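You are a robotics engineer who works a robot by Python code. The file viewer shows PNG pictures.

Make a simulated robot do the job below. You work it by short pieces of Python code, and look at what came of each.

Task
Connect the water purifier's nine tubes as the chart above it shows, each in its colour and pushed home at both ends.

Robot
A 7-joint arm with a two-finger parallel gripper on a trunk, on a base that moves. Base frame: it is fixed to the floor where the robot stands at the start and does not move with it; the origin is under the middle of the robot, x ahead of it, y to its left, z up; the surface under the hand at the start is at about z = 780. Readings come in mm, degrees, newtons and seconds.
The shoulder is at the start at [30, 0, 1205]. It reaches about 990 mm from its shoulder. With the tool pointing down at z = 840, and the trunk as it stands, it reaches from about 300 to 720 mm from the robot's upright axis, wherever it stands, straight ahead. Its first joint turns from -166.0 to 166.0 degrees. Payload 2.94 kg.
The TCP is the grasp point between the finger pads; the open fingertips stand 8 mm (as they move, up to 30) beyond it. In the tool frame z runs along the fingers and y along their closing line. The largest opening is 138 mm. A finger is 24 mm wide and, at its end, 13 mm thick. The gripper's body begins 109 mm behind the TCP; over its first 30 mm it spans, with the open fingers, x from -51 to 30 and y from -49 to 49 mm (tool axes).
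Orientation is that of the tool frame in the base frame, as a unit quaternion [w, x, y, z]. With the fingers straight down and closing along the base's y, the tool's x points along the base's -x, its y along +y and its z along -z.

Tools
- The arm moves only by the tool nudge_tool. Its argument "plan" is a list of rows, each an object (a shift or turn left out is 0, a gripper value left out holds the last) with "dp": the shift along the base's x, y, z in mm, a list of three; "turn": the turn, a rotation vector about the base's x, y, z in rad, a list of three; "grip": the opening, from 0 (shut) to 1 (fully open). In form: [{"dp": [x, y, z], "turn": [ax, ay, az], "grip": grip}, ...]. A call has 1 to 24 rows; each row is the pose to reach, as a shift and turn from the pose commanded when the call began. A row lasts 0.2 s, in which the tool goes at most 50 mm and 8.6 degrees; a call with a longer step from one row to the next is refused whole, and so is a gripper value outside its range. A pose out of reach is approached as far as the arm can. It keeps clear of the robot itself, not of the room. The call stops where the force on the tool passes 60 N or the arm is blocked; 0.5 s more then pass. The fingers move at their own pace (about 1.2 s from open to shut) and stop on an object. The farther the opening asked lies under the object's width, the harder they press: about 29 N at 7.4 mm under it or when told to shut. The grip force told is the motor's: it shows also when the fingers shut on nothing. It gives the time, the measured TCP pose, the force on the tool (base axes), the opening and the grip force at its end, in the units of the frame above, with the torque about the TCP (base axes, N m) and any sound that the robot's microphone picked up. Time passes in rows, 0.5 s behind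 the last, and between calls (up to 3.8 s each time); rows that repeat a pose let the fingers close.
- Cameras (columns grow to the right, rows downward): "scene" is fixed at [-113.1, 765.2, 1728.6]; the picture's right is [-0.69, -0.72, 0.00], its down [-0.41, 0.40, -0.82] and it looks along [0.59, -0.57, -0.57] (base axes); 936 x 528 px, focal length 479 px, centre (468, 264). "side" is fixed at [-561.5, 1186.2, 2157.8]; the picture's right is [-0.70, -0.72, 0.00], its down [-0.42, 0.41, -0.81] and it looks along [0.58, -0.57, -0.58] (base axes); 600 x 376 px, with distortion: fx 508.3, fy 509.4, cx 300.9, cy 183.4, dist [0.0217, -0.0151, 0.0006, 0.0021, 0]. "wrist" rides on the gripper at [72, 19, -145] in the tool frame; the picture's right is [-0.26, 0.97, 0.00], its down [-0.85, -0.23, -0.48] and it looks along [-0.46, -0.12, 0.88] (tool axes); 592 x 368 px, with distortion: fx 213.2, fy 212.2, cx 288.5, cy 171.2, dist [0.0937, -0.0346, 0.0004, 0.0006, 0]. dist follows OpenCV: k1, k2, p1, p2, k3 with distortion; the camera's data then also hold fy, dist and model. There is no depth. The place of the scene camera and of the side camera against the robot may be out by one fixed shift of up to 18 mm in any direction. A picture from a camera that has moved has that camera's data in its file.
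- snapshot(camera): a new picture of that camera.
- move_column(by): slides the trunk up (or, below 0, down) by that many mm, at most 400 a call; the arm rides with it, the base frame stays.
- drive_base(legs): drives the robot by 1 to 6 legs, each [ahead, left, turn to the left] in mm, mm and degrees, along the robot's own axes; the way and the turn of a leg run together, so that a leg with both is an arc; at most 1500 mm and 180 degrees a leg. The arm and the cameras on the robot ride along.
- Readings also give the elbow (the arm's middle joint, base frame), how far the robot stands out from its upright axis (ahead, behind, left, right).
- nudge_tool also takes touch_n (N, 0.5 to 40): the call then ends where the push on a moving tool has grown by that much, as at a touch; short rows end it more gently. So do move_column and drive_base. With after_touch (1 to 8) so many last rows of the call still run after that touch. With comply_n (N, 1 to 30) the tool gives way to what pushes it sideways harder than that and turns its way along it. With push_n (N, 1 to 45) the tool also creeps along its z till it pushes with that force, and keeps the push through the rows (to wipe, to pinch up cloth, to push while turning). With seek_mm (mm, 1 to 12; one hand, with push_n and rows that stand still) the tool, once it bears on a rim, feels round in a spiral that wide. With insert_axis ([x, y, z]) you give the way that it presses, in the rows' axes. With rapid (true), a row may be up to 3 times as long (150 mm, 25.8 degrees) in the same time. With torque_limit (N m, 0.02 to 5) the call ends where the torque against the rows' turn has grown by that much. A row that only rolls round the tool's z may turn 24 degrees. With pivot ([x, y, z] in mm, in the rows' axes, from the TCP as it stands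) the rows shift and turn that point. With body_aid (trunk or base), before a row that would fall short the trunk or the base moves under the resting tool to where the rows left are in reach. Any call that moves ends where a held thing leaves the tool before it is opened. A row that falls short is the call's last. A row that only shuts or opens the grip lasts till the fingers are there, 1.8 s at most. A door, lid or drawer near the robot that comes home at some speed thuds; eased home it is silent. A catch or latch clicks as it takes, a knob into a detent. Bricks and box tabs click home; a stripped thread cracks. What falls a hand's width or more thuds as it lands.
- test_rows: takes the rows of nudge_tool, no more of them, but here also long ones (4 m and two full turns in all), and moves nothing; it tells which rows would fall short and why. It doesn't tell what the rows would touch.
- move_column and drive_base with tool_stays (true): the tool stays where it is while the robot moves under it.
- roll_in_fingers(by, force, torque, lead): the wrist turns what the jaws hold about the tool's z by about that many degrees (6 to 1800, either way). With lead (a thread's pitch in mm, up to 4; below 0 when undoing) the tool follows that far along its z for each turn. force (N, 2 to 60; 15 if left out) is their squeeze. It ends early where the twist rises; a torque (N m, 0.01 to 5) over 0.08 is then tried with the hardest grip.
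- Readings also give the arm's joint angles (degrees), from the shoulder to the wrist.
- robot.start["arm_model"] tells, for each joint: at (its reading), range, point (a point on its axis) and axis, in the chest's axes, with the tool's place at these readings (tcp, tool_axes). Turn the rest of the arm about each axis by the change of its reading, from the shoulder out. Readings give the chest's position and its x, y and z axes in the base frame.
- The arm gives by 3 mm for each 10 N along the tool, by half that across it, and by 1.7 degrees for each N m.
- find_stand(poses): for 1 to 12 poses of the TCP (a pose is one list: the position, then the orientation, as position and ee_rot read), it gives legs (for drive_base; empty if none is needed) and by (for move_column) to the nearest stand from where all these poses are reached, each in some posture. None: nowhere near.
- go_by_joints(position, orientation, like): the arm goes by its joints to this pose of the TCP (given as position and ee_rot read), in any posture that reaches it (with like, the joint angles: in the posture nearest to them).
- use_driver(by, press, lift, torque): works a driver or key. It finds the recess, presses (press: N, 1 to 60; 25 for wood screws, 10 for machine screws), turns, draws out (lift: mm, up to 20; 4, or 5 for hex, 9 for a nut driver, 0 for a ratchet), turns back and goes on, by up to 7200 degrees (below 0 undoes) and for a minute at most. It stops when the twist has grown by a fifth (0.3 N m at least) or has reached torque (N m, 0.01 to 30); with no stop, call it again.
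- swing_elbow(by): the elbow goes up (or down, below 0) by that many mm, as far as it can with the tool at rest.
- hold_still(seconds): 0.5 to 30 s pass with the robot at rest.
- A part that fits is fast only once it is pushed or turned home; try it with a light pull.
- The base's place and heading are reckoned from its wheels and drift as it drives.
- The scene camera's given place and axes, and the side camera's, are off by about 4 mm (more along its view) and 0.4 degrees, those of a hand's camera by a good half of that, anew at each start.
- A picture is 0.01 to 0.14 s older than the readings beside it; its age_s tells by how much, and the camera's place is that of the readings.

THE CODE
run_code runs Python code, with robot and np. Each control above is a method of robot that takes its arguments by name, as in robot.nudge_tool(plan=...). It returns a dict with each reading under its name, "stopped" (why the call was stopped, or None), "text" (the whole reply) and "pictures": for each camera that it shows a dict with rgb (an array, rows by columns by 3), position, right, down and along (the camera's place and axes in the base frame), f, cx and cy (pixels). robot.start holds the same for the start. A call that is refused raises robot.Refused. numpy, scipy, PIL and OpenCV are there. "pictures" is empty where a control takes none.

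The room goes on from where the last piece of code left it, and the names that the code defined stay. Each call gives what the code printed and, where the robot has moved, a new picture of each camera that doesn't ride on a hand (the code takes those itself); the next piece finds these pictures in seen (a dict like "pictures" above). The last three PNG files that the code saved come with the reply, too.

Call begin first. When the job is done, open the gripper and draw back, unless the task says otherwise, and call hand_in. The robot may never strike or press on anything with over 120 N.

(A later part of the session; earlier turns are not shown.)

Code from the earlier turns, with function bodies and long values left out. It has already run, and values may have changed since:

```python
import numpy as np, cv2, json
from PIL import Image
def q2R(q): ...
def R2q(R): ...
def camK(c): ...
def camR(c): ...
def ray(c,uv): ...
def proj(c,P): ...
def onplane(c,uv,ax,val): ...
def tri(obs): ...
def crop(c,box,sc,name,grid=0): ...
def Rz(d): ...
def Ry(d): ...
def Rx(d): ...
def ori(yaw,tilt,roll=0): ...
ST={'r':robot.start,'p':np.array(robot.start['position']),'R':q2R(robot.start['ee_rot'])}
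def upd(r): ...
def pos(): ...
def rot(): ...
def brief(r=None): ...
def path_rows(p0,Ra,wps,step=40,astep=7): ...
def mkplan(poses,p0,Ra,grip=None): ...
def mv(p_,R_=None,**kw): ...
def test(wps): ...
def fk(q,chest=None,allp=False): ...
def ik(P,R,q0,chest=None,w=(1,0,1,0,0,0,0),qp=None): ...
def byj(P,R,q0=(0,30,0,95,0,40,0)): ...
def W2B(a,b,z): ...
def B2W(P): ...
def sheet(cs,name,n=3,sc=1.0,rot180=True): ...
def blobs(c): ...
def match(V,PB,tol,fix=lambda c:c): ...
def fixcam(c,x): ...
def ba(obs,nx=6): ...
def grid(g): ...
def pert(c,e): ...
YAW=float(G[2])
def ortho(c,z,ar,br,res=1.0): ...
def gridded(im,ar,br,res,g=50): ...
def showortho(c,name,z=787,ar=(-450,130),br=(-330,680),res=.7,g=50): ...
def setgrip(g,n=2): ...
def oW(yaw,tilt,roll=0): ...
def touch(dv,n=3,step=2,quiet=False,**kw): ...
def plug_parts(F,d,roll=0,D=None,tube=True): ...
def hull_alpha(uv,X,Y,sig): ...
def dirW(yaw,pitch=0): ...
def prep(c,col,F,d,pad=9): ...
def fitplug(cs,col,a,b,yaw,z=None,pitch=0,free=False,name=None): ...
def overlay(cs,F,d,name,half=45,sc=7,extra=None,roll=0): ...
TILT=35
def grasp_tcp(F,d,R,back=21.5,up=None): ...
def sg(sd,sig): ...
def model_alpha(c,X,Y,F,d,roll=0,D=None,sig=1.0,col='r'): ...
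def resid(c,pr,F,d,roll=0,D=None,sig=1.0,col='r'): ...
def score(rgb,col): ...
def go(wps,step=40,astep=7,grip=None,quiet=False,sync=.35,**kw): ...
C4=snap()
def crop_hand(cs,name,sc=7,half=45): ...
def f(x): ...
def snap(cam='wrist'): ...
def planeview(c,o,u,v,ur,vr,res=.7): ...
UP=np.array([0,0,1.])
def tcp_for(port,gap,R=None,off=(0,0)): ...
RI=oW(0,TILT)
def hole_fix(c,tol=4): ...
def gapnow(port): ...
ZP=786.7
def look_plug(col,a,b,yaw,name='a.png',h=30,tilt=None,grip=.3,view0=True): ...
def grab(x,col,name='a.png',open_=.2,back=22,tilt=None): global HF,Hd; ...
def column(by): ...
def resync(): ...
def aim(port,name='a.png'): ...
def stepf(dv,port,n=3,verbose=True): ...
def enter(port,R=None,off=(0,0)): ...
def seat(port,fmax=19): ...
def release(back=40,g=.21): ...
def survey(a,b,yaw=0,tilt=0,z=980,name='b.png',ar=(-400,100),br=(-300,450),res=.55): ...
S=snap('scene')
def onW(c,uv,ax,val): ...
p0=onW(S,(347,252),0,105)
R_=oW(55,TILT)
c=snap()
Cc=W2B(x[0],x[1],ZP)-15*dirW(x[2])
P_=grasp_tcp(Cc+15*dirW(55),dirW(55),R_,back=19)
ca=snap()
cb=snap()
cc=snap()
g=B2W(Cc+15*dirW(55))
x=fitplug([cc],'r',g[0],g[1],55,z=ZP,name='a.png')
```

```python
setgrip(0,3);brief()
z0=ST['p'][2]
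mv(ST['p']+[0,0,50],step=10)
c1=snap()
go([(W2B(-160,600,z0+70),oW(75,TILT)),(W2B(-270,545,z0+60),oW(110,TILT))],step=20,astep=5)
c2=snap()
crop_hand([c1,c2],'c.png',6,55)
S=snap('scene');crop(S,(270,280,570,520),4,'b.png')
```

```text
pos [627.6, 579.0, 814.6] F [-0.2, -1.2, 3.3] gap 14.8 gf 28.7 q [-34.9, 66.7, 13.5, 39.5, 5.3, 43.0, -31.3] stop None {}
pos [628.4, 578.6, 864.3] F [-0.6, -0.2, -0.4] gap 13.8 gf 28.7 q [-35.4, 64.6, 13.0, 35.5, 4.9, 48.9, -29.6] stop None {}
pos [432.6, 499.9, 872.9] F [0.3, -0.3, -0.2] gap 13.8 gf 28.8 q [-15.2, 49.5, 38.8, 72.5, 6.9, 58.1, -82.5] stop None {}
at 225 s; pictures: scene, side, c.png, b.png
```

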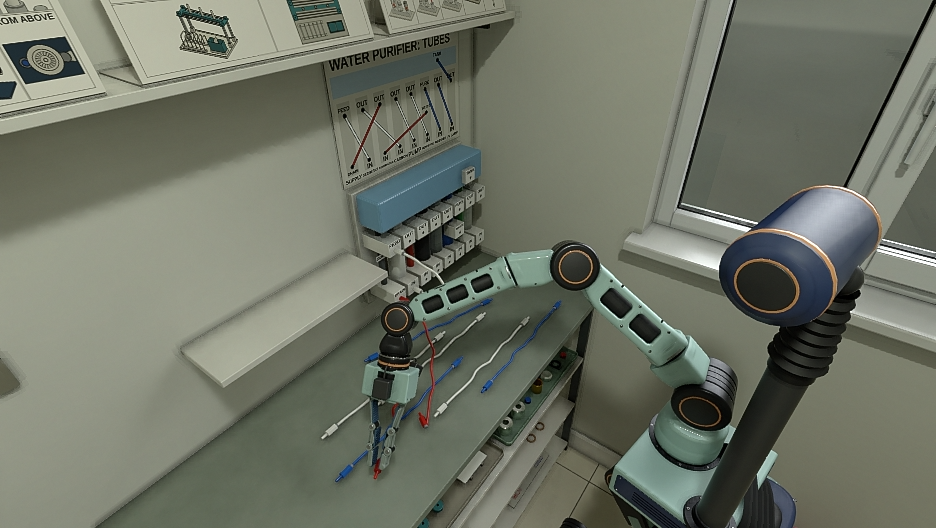

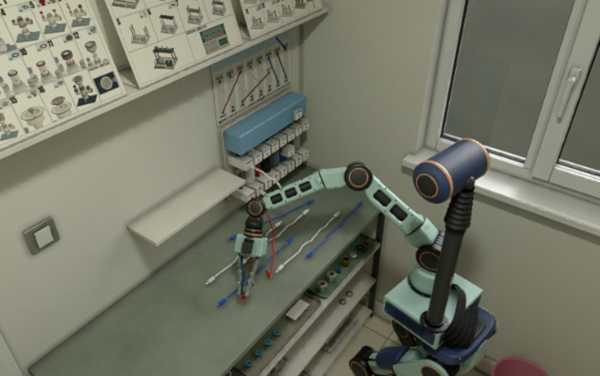

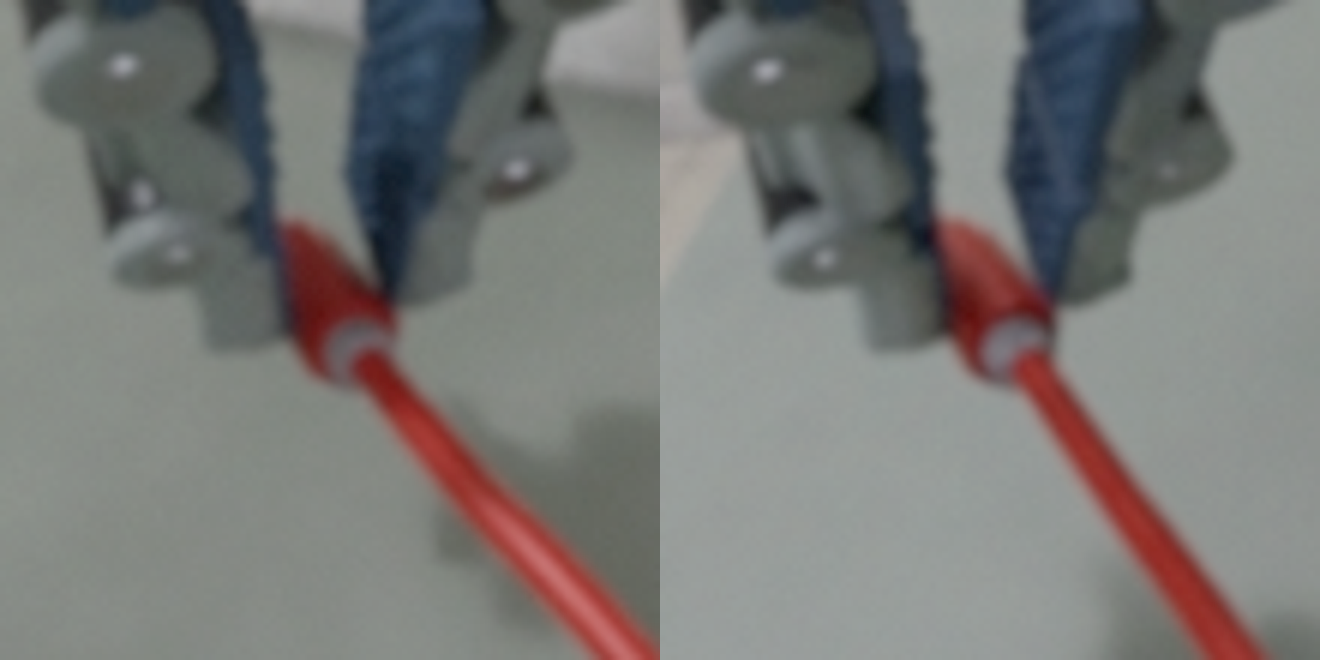

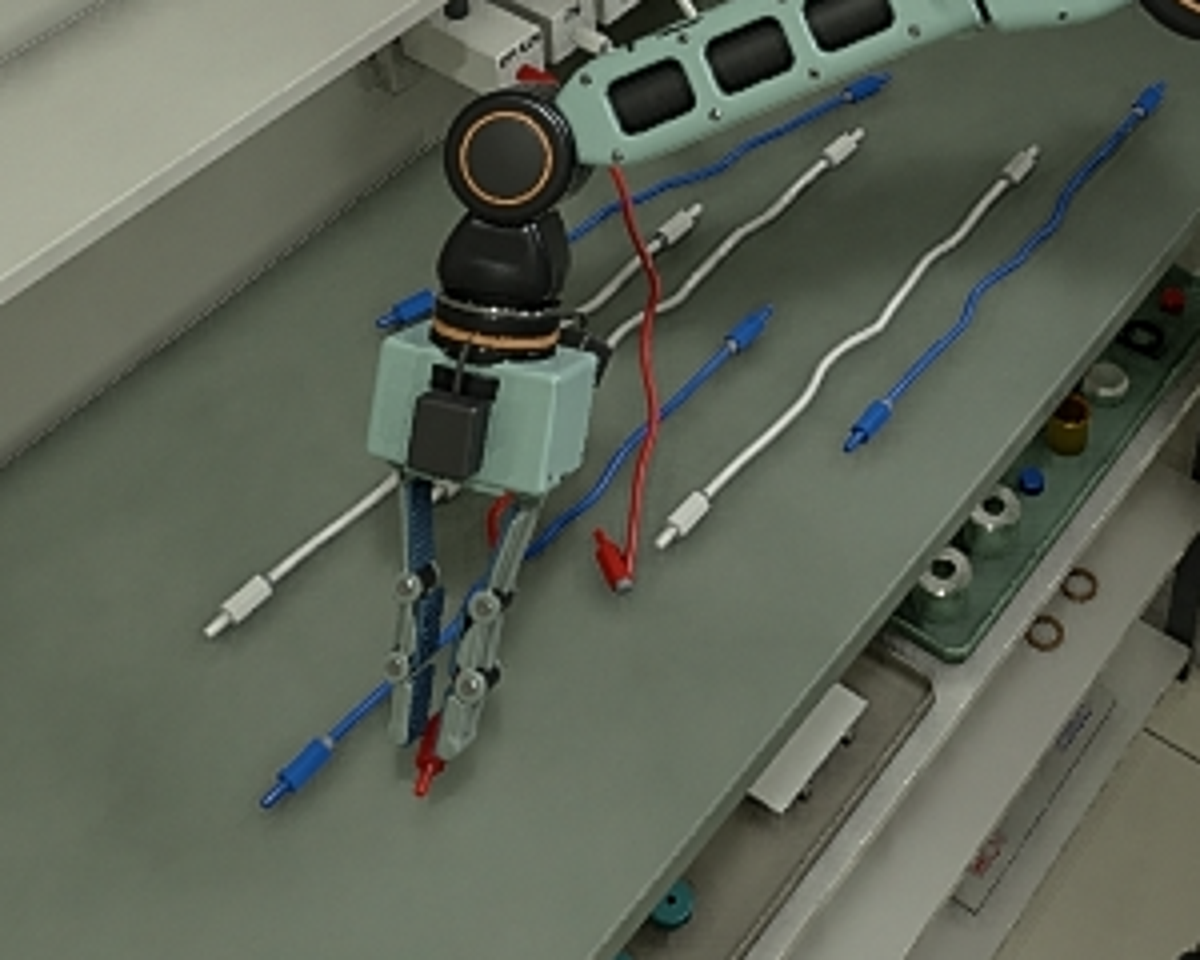

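```python
mv(np.r_[ST['p'][:2],z0+10],oW(115,TILT),step=15)
touch([0,0,-14],2,1.5)
setgrip(.25,2); mv(ST['p']+[0,0,60],step=15)
c=survey(-260,520,100,-5,z=950,br=(100,700),res=.5)
```

```text
pos [432.1, 497.9, 822.1] F [-0.4, 0.5, -0.8] gap 13.8 gf 28.6 q [-15.9, 55.7, 38.6, 70.6, 4.7, 57.6, -88.0] stop None {}
pos [432.3, 497.6, 814.5] F [0.0, 0.2, -0.1] gap 13.8 gf 29.0 q [-15.8, 56.0, 38.6, 71.1, 4.6, 56.9, -88.3] stop stopped in row 7: the force on the tool changed by as much as was asked; the commanded pose now lies on the row's line, as far along as the tool got {}
pos [433.1, 497.7, 875.9] F [0.6, 0.6, 0.0] gap 34.2 gf 0.0 q [-15.7, 51.6, 39.6, 68.6, 5.4, 62.7, -85.5] stop None {}
pos [446.6, 472.2, 952.7] F [0.2, -0.2, -1.3] gap 137.9 gf 0.0 q [-43.1, 49.1, 19.2, 43.7, -18.3, 91.8, -53.9] stop None {}
at 232 s; pictures: scene, side, b.png
```

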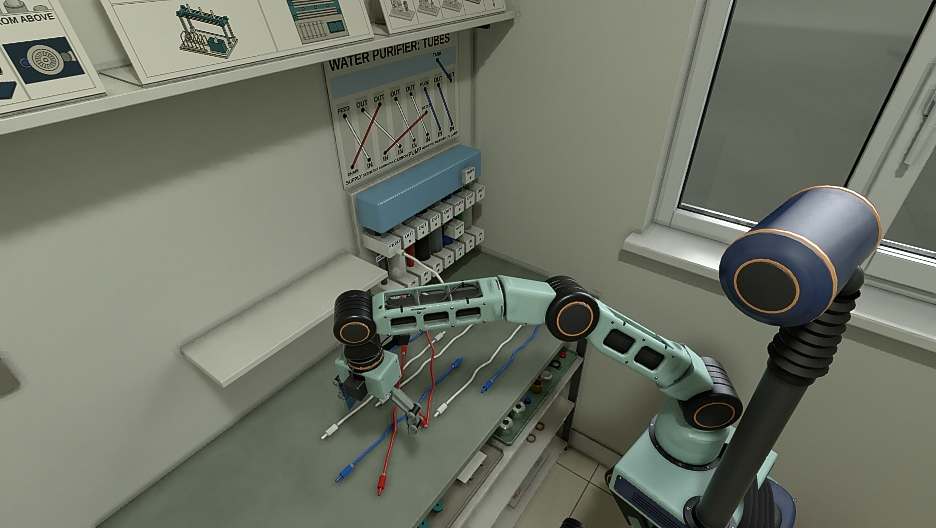

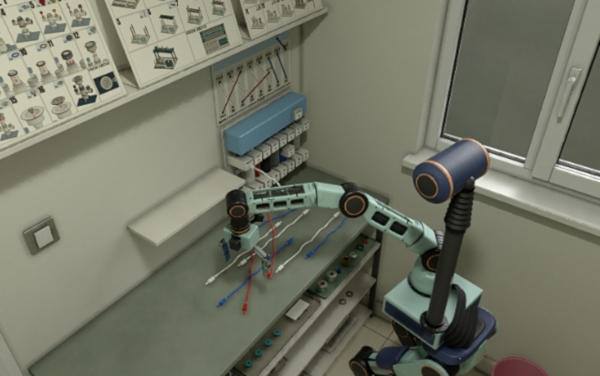

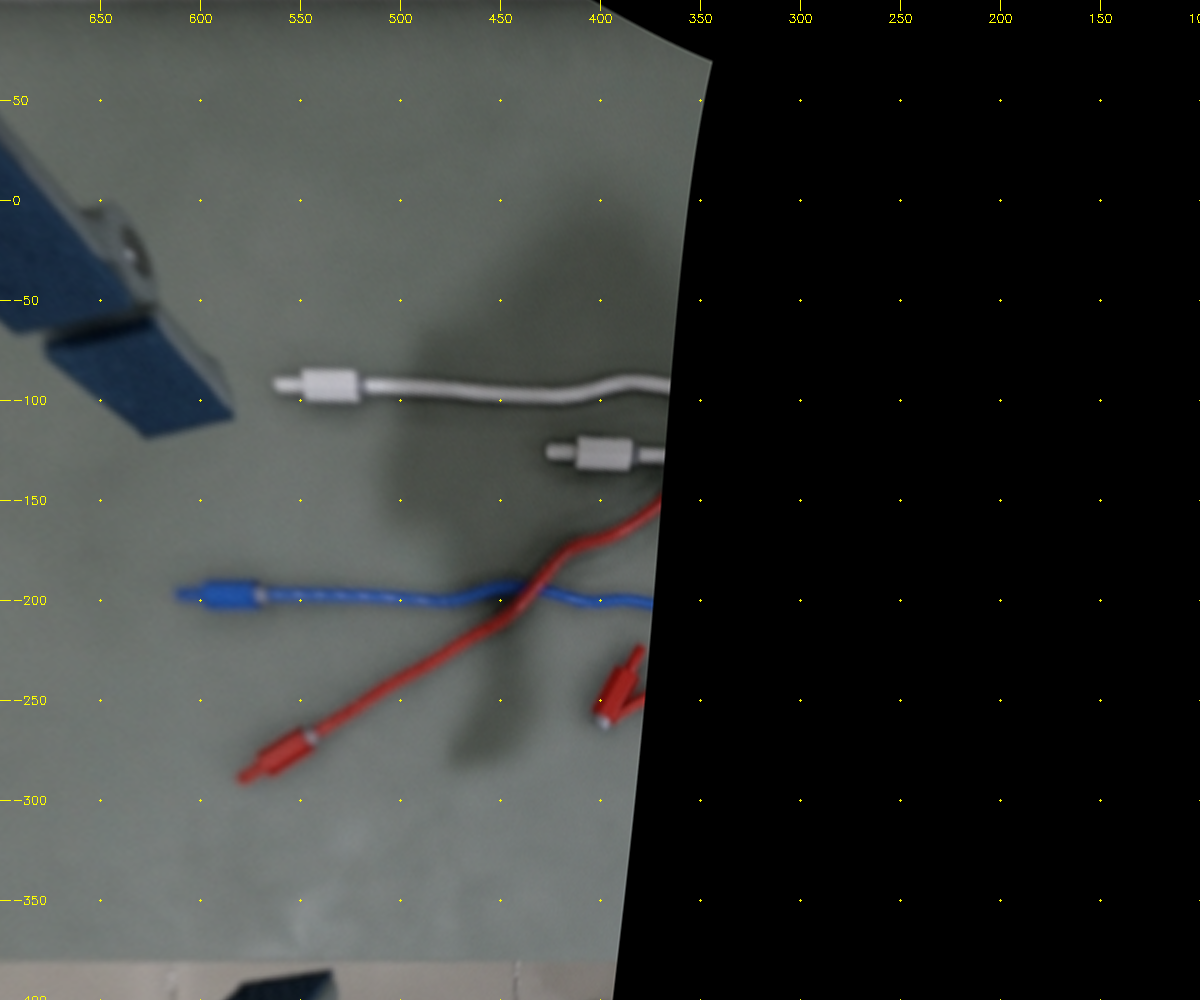

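```python
x=look_plug('r',-283,568,120,name='b.png')
crop_hand(ST['cs'][1:],'c.png',8,55)
```

```text
pos [409.9, 522.9, 871.5] F [0.3, -0.9, 1.2] gap 82.7 gf 0.0 q [-48.7, 53.9, 20.7, 48.7, -24.0, 83.1, -65.0] stop None {}
v0 [-282.72  569.17  122.07  786.7     0.  ]
pos [434.9, 497.2, 841.6] F [-0.1, -0.1, -0.1] gap 41.8 gf 0.1 q [-17.1, 58.2, 40.7, 62.6, 1.7, 67.1, -91.2] stop None {}
v1 [-282.19  569.91  122.14  786.7     0.  ]
both [-282.43  569.42  122.32  786.7     0.  ]
at 235 s; pictures: scene, side, b.png, c.png
```

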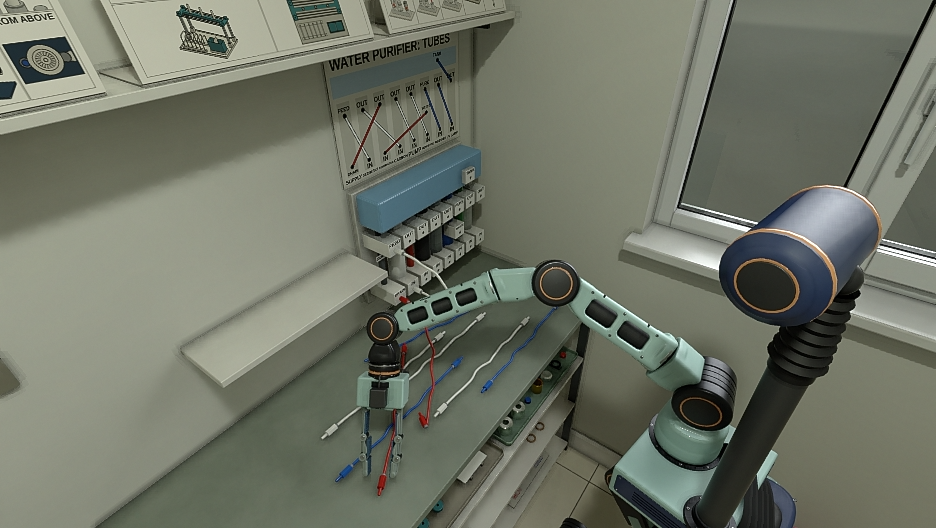

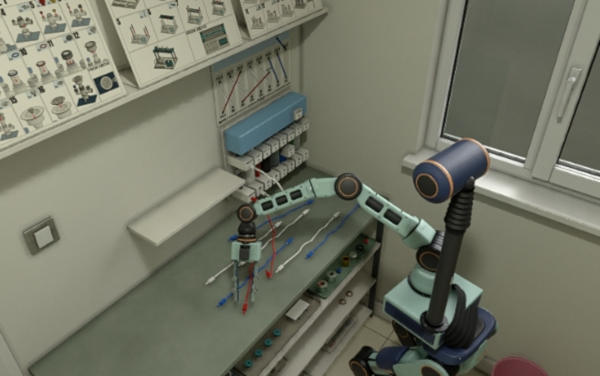

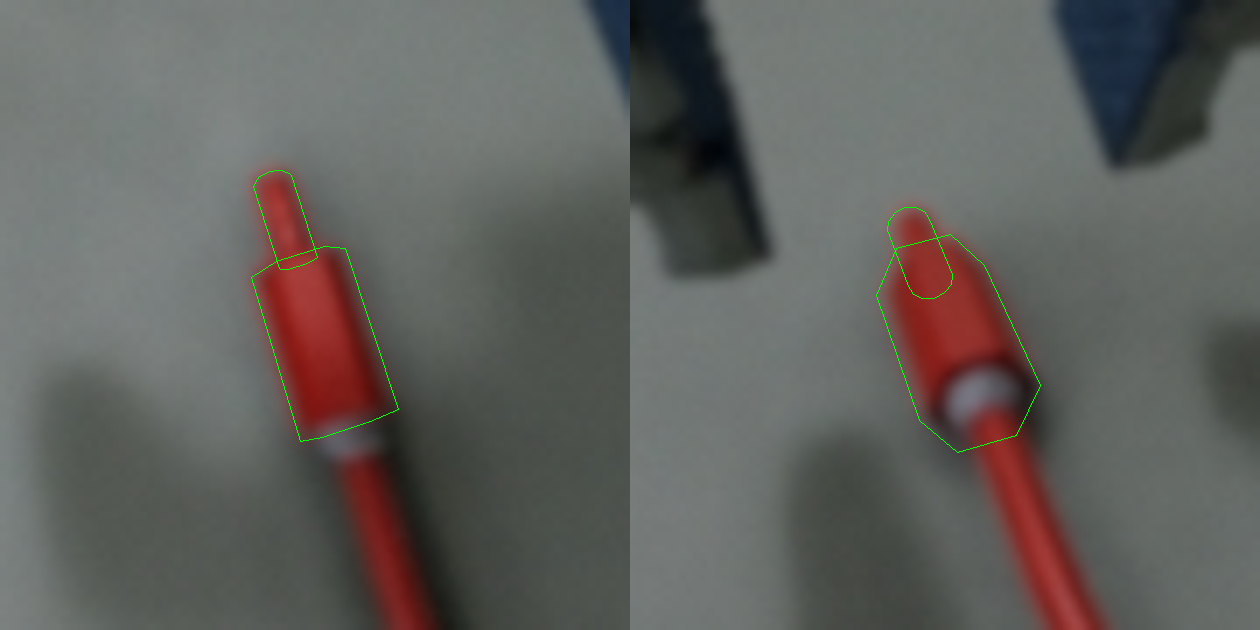

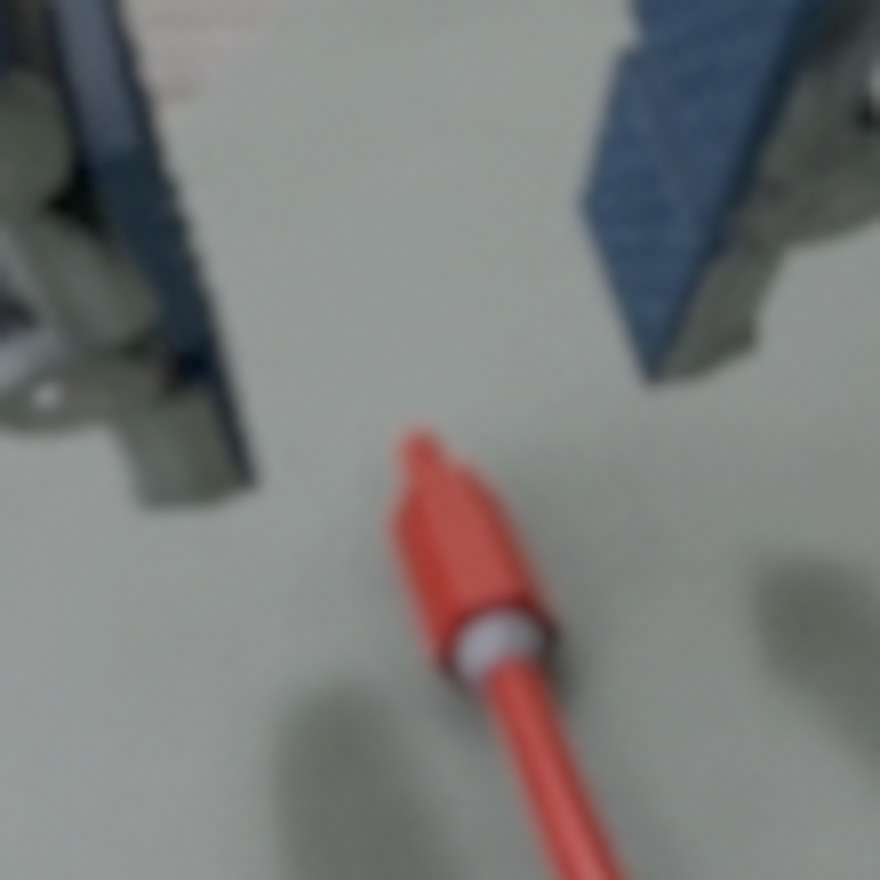

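```python
grab(x,'r',back=23)
mv(ST['p']+[0,0,30],step=10,quiet=True)
mv(W2B(-250,490,950),oW(118,TILT),step=20)
column(90)
mv(W2B(-210,420,1100),oW(112,TILT),step=20)
column(110)
S1=snap('scene')
mv(W2B(-240,380,1250),oW(100,TILT),step=15)
S2=snap('scene')
def two(Sa,Sb,box=(300,150,630,500),name='b.png',sc=2.4):
    a=np.hstack([S_['rgb'][box[1]:box[3],box[0]:box[2]] for S_ in (Sa,Sb)]); Image.fromarray(a).resize((int(a.shape[1]*sc),int(a.shape[0]*sc)),Image.BICUBIC).save(name)
two(S1,S2)
```

```text
pos [435.7, 497.3, 811.6] F [0.0, 0.1, 1.1] gap 28.1 gf 0.1 q [-17.2, 60.8, 40.2, 63.0, 0.9, 65.0, -92.9] stop stopped in row 7: the force on the tool changed by as much as was asked; the commanded pose now lies on the row's line, as far along as the tool got {}
touch height err 1.461673479406727
pos [436.8, 497.5, 812.2] F [0.6, -0.4, 0.4] gap 15.4 gf 28.8 q [-17.2, 60.7, 40.2, 63.0, 1.0, 65.1, -92.8] stop None {}
HF [-10.22   0.37  37.02]
pos [461.3, 448.4, 950.0] F [-0.5, 0.0, 0.0] gap 15.4 gf 28.6 q [-11.4, 49.2, 42.2, 60.3, 4.3, 77.0, -87.8] stop None {}
pos [461.0, 447.4, 1038.9] F [0.1, -0.3, -0.3] gap 15.4 gf 28.6 q [-11.4, 49.2, 42.1, 60.3, 4.4, 77.0, -87.8] stop None {}
pos [513.8, 383.3, 1098.5] F [0.2, 0.5, -0.2] gap 15.4 gf 29.0 q [-5.8, 47.2, 41.3, 52.6, 5.9, 85.6, -86.4] stop None {}
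pos [515.1, 384.3, 1207.6] F [0.2, -0.5, -0.6] gap 15.4 gf 29.1 q [-5.9, 47.4, 41.6, 52.5, 5.6, 85.6, -86.3] stop None {}
pos [491.7, 338.7, 1252.0] F [0.9, -0.3, -0.6] gap 15.4 gf 28.7 q [4.9, 33.3, 42.8, 69.4, 12.5, 78.1, -80.5] stop None {}
at 251 s; pictures: scene, side, a.png, b.png
```

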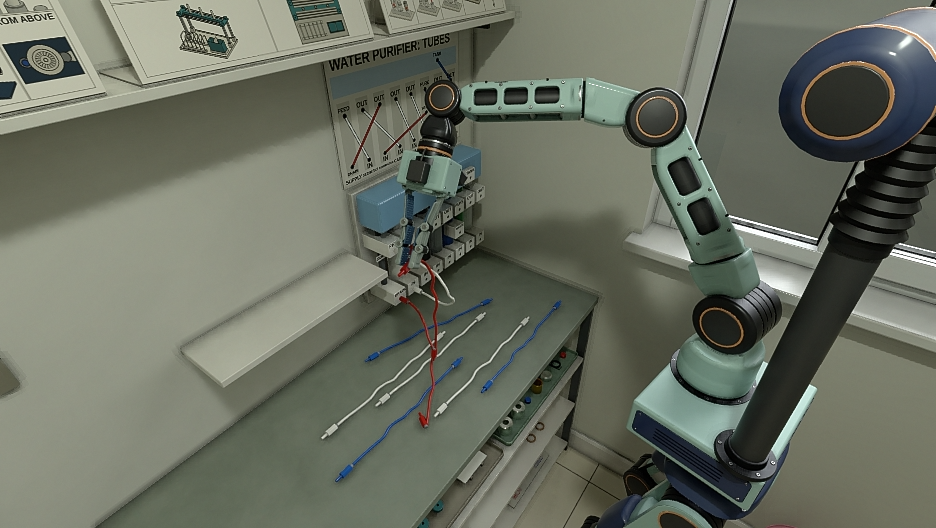

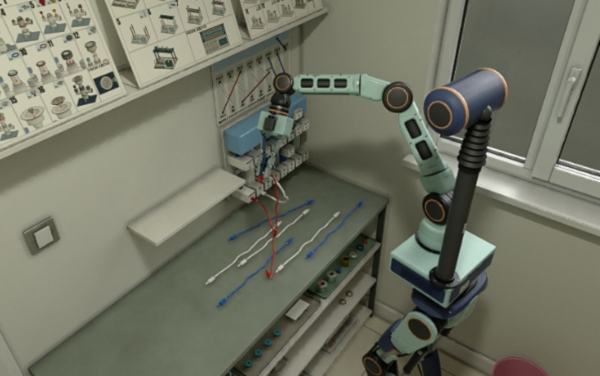

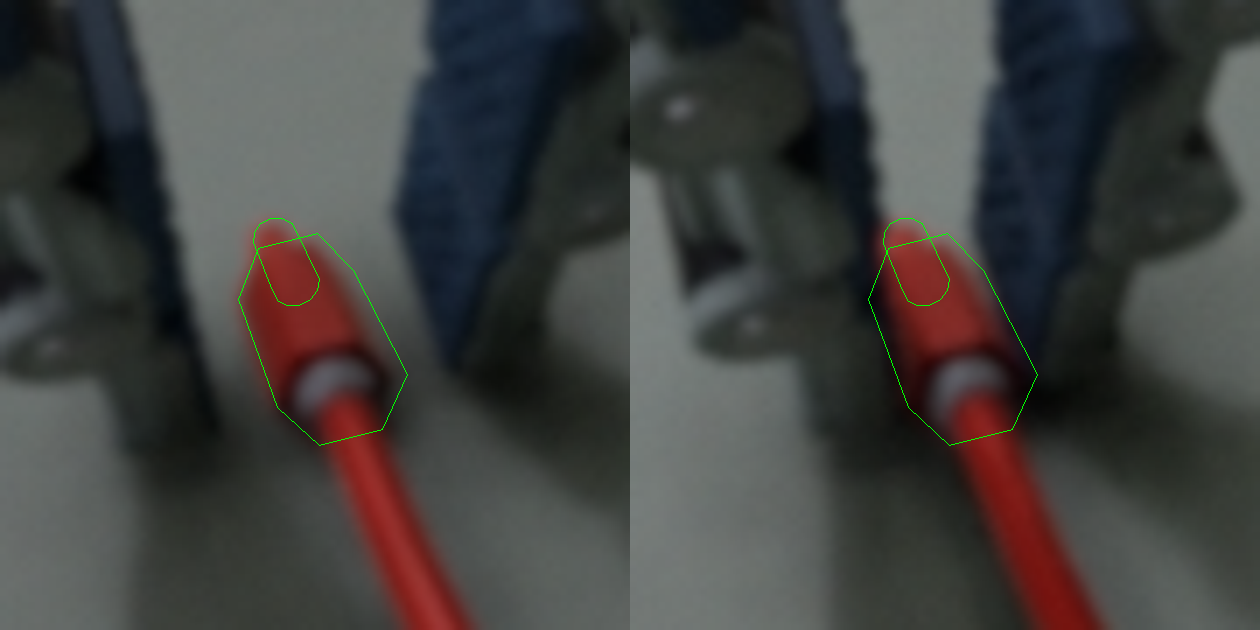

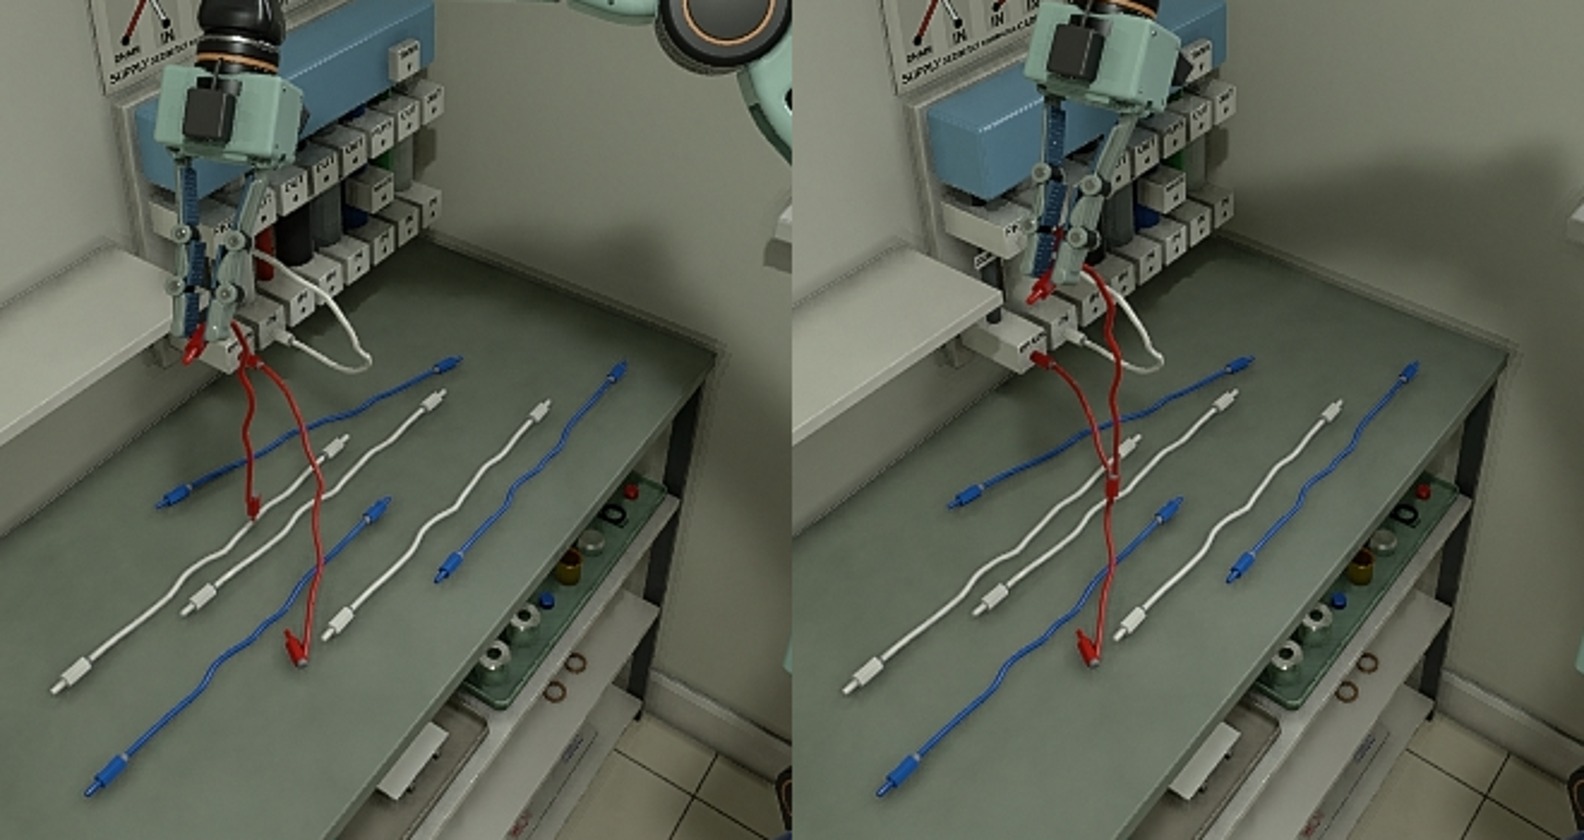

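```python
def on_vplane(c,uv,P,d):
    o,v=ray(c,uv);n=np.cross(d,UP);return o+v*np.dot(P-o,n)/np.dot(v,n)
tip=on_vplane(S2,(433,361),pos(),dirW(100));print(B2W(tip),B2W(pos()))
mv(W2B(-245,375,1290),oW(100,TILT),step=15)
wps=[(W2B(-250,340,1290),oW(60,TILT)),(W2B(-200,280,1290),oW(0,TILT)),(W2B(-267,230,1270),oW(-50,TILT))]
test(wps)
go(wps,step=12,astep=4)
robot.hold_still(seconds=1.5)
S2=snap('scene');crop(S2,(330,150,630,500),3,'b.png',20)
```

```text
[-231.38  331.04  919.97] [-239.78  378.69 1252.  ]
pos [486.7, 334.2, 1290.1] F [-0.1, 0.0, 0.0] gap 15.4 gf 29.0 q [4.9, 31.9, 43.2, 65.0, 13.1, 82.7, -78.9] stop None {}
every row is in reach
pos [490.7, 186.3, 1270.4] F [1.1, -0.5, -0.3] gap 15.4 gf 29.0 q [-17.5, 11.2, 26.6, 92.1, -41.3, 77.2, 92.6] stop None {}
at 264 s; pictures: scene, side, b.png
```

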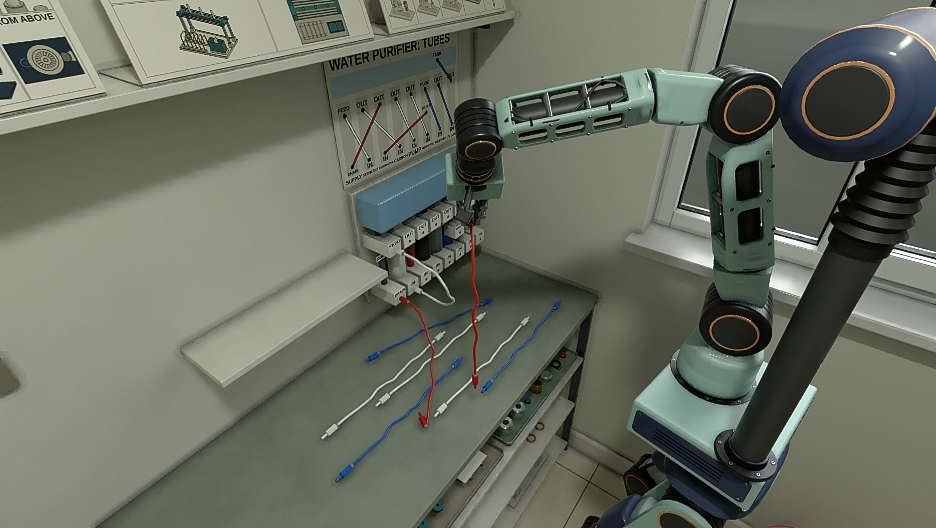

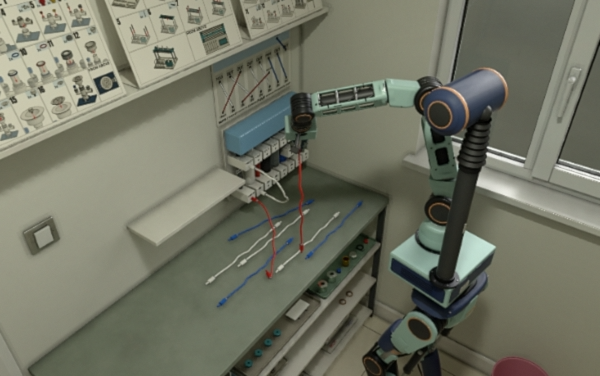

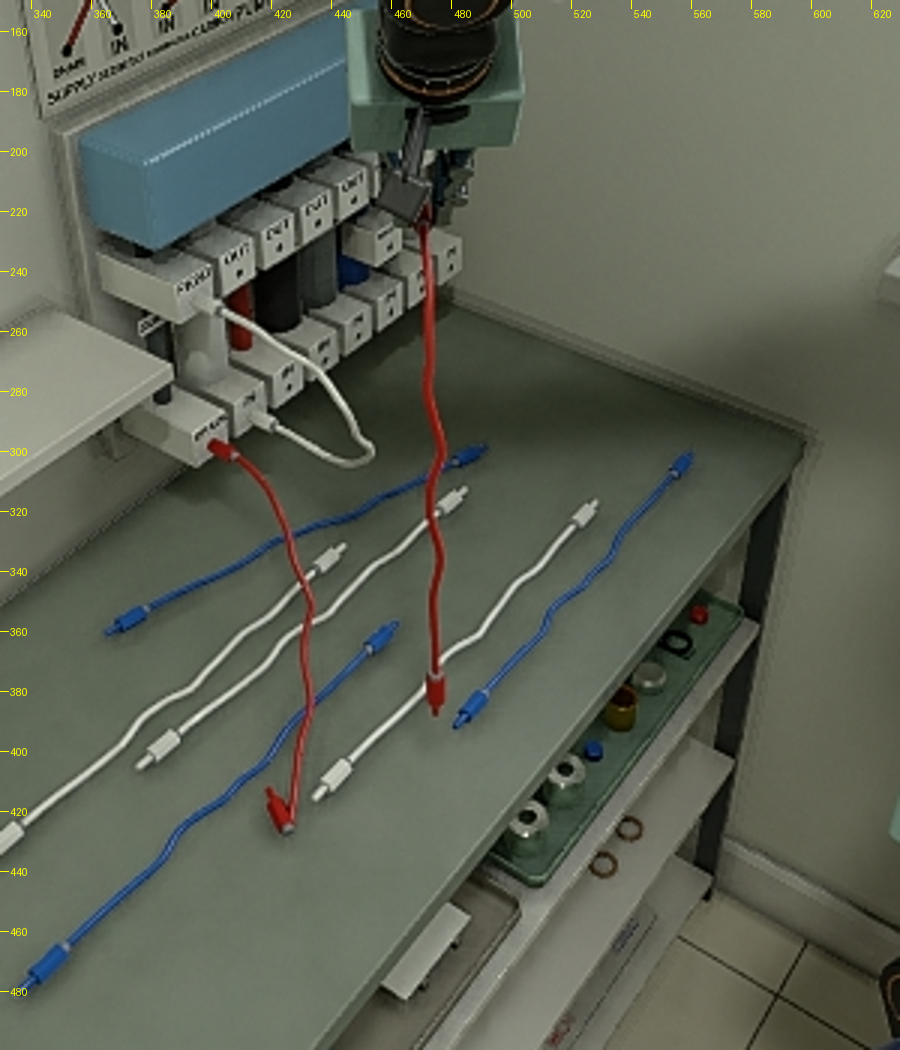

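```python
def column_stay(by):
    r=upd(robot.move_column(by=by,tool_stays=True)); brief(r); resync()
column(-95)
go([(W2B(-245,195,1140),oW(-50,TILT)),(W2B(-220,145,1080),oW(-50,TILT))],step=12)
column_stay(-105)
S1=snap('scene')
go([(W2B(-190,92,1005),oW(-45,TILT)),(W2B(-135,78,950),oW(-22,TILT)),(W2B(-95,80,935),RI),(tcp_for('B3',45),RI)],step=12,astep=4)
S2=snap('scene');two(S1,S2)
aim('B3')
```

```text
pos [490.3, 187.2, 1175.7] F [0.6, 0.1, 0.1] gap 15.4 gf 28.8 q [-16.3, 11.2, 28.0, 92.3, -41.5, 77.2, 92.7] stop None {}
pos [552.9, 111.5, 1079.4] F [0.3, -0.2, -1.0] gap 15.4 gf 28.7 q [-9.6, 16.1, 21.8, 101.9, -46.8, 58.9, 93.5] stop None {}
pos [552.6, 112.7, 1080.9] F [0.2, 0.7, -0.2] gap 15.4 gf 28.8 q [-7.1, 12.3, 24.8, 89.4, -40.7, 71.0, 81.6] stop None {}
pos [708.5, 73.5, 931.0] F [-0.4, 0.6, -0.3] gap 15.4 gf 28.2 q [20.7, 32.9, 36.6, 89.6, -32.6, 30.5, 18.7] stop None {}
holes 5 true-cmd in W [ 0.21  0.15 -0.75]
at 277 s; pictures: scene, side, b.png, a.png
```

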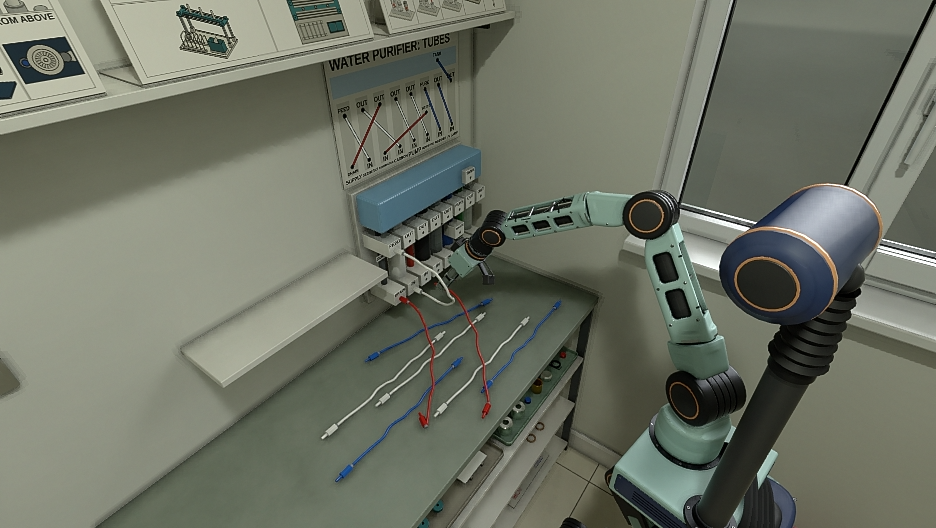

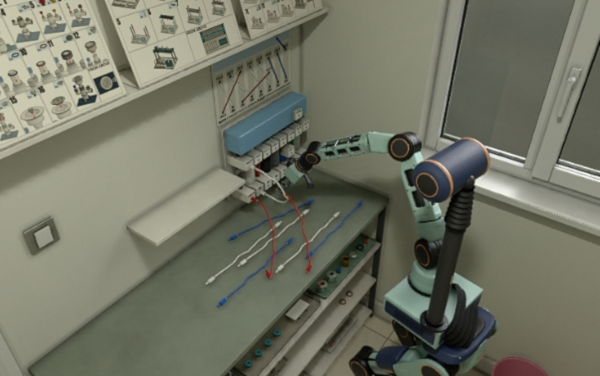

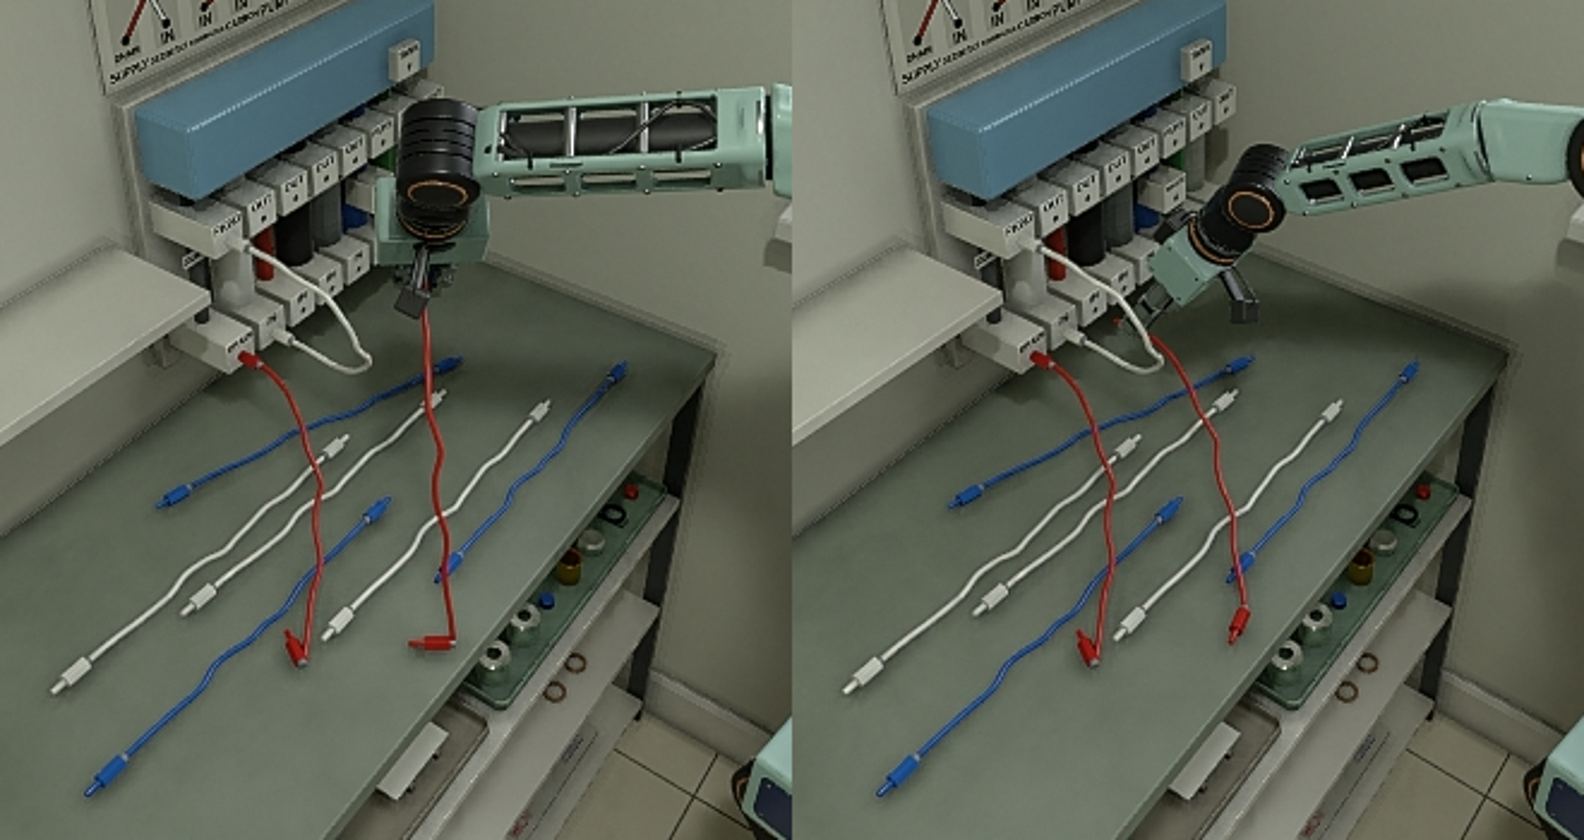

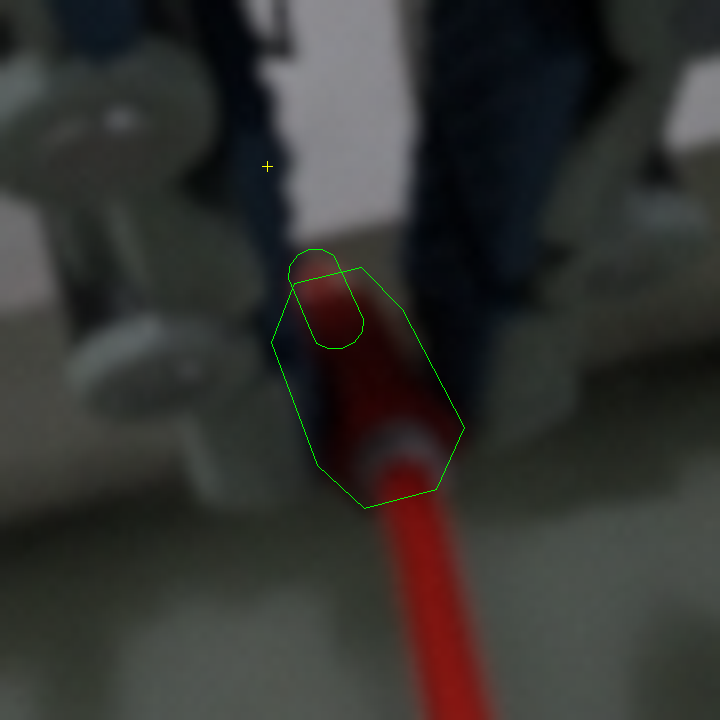

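```python
if enter('B3',off=(0,.3)) and seat('B3'):
    release(); crop_hand([ST['cr']],'c.png',6,70)
    mv(W2B(-170,40,1020),RI,step=20)
    r=upd(robot.swing_elbow(by=60)); brief(r)
    c=survey(-290,60,0,-5,z=1000,br=(-300,450))
```

```text
first touch [-8.3  -1.49 -0.13] [-0.69 -0.99 -1.2 ] True
 cmd -5.8 meas [-7.9 -1.5 -0.2] F [-5.4 -0.5 -0.2] gap 15.4  
 cmd -3.3 meas [-4.   0.5  1.1] F [-4.1 -0.7  0.2] gap 15.4  
 cmd -0.8 meas [-3.2 -0.4  0.1] F [-7.6  0.1  0.6] gap 15.4  
 cmd 1.0 meas [-3.1 -0.8 -0.1] F [-11.    0.6   0.8] gap 15.4  
 cmd 2.8 meas [-1.1  0.4  1.8] F [-13.4   0.8   1. ] gap 15.4  
 cmd 4.6 meas [ 1.7  0.2 -0.9] F [-10.3   0.3  -0.1] gap 15.4  snap
 cmd 6.4 meas [ 1.5 -1.7 -0.1] F [-12.9  -0.2  -0.1] gap 15.4  
 cmd 8.2 meas [ 1.6 -1.6 -0.3] F [-17.    0.    0.8] gap 15.4  
 cmd 10.0 meas [ 1.5 -1.5 -0.3] F [-18.8  -1.    1.3] gap 15.4  
 cmd 11.8 meas [ 1.6 -1.6 -0.5] F [-21.3  -1.1   1.8] gap 15.4  
 cmd 2.9 meas [ 1.6 -1.5 -0.4] F [-4.1 -0.6 -0.8] gap 15.4  
 cmd 1.4 meas [ 1.6 -1.7 -0.4] F [-0.6  0.2 -2.3] gap 15.4  
 cmd -0.1 meas [ 1.6 -1.6 -0.2] F [ 2.2  0.1 -2.6] gap 15.4  
 cmd -1.6 meas [ 2.7 -1.4 -0.6] F [ 6.1  0.  -2.6] gap 15.4  
 cmd 0.9 meas [ 2.6 -1.2 -0.5] F [ 1.3 -1.2 -2. ] gap 15.4  
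heard ['snap'] holds True depth 1.6213263839686303
pos [730.0, 77.2, 965.8] F [0.7, 0.2, -0.8] gap 28.7 gf 0.1 q [19.1, 34.5, 37.1, 81.0, -30.3, 37.4, 15.4] stop None {}
pos [621.9, 17.9, 1018.5] F [0.1, -0.2, -0.1] gap 28.7 gf 0.2 q [43.0, 14.7, 49.3, 100.7, -11.1, 35.0, -1.1] stop None {}
pos [621.1, 16.5, 1019.4] F [-0.2, 0.1, -0.1] gap 28.7 gf 0.1 q [25.5, 11.6, 27.9, 100.4, 0.4, 34.8, -10.1] stop None {}
pos [497.6, 13.7, 1001.5] F [-0.4, -0.3, 0.5] gap 137.9 gf 0.1 q [17.3, 19.5, 25.5, 85.3, -8.5, 82.3, -1.4] stop None {}
at 299 s; pictures: scene, side, c.png, b.png
```

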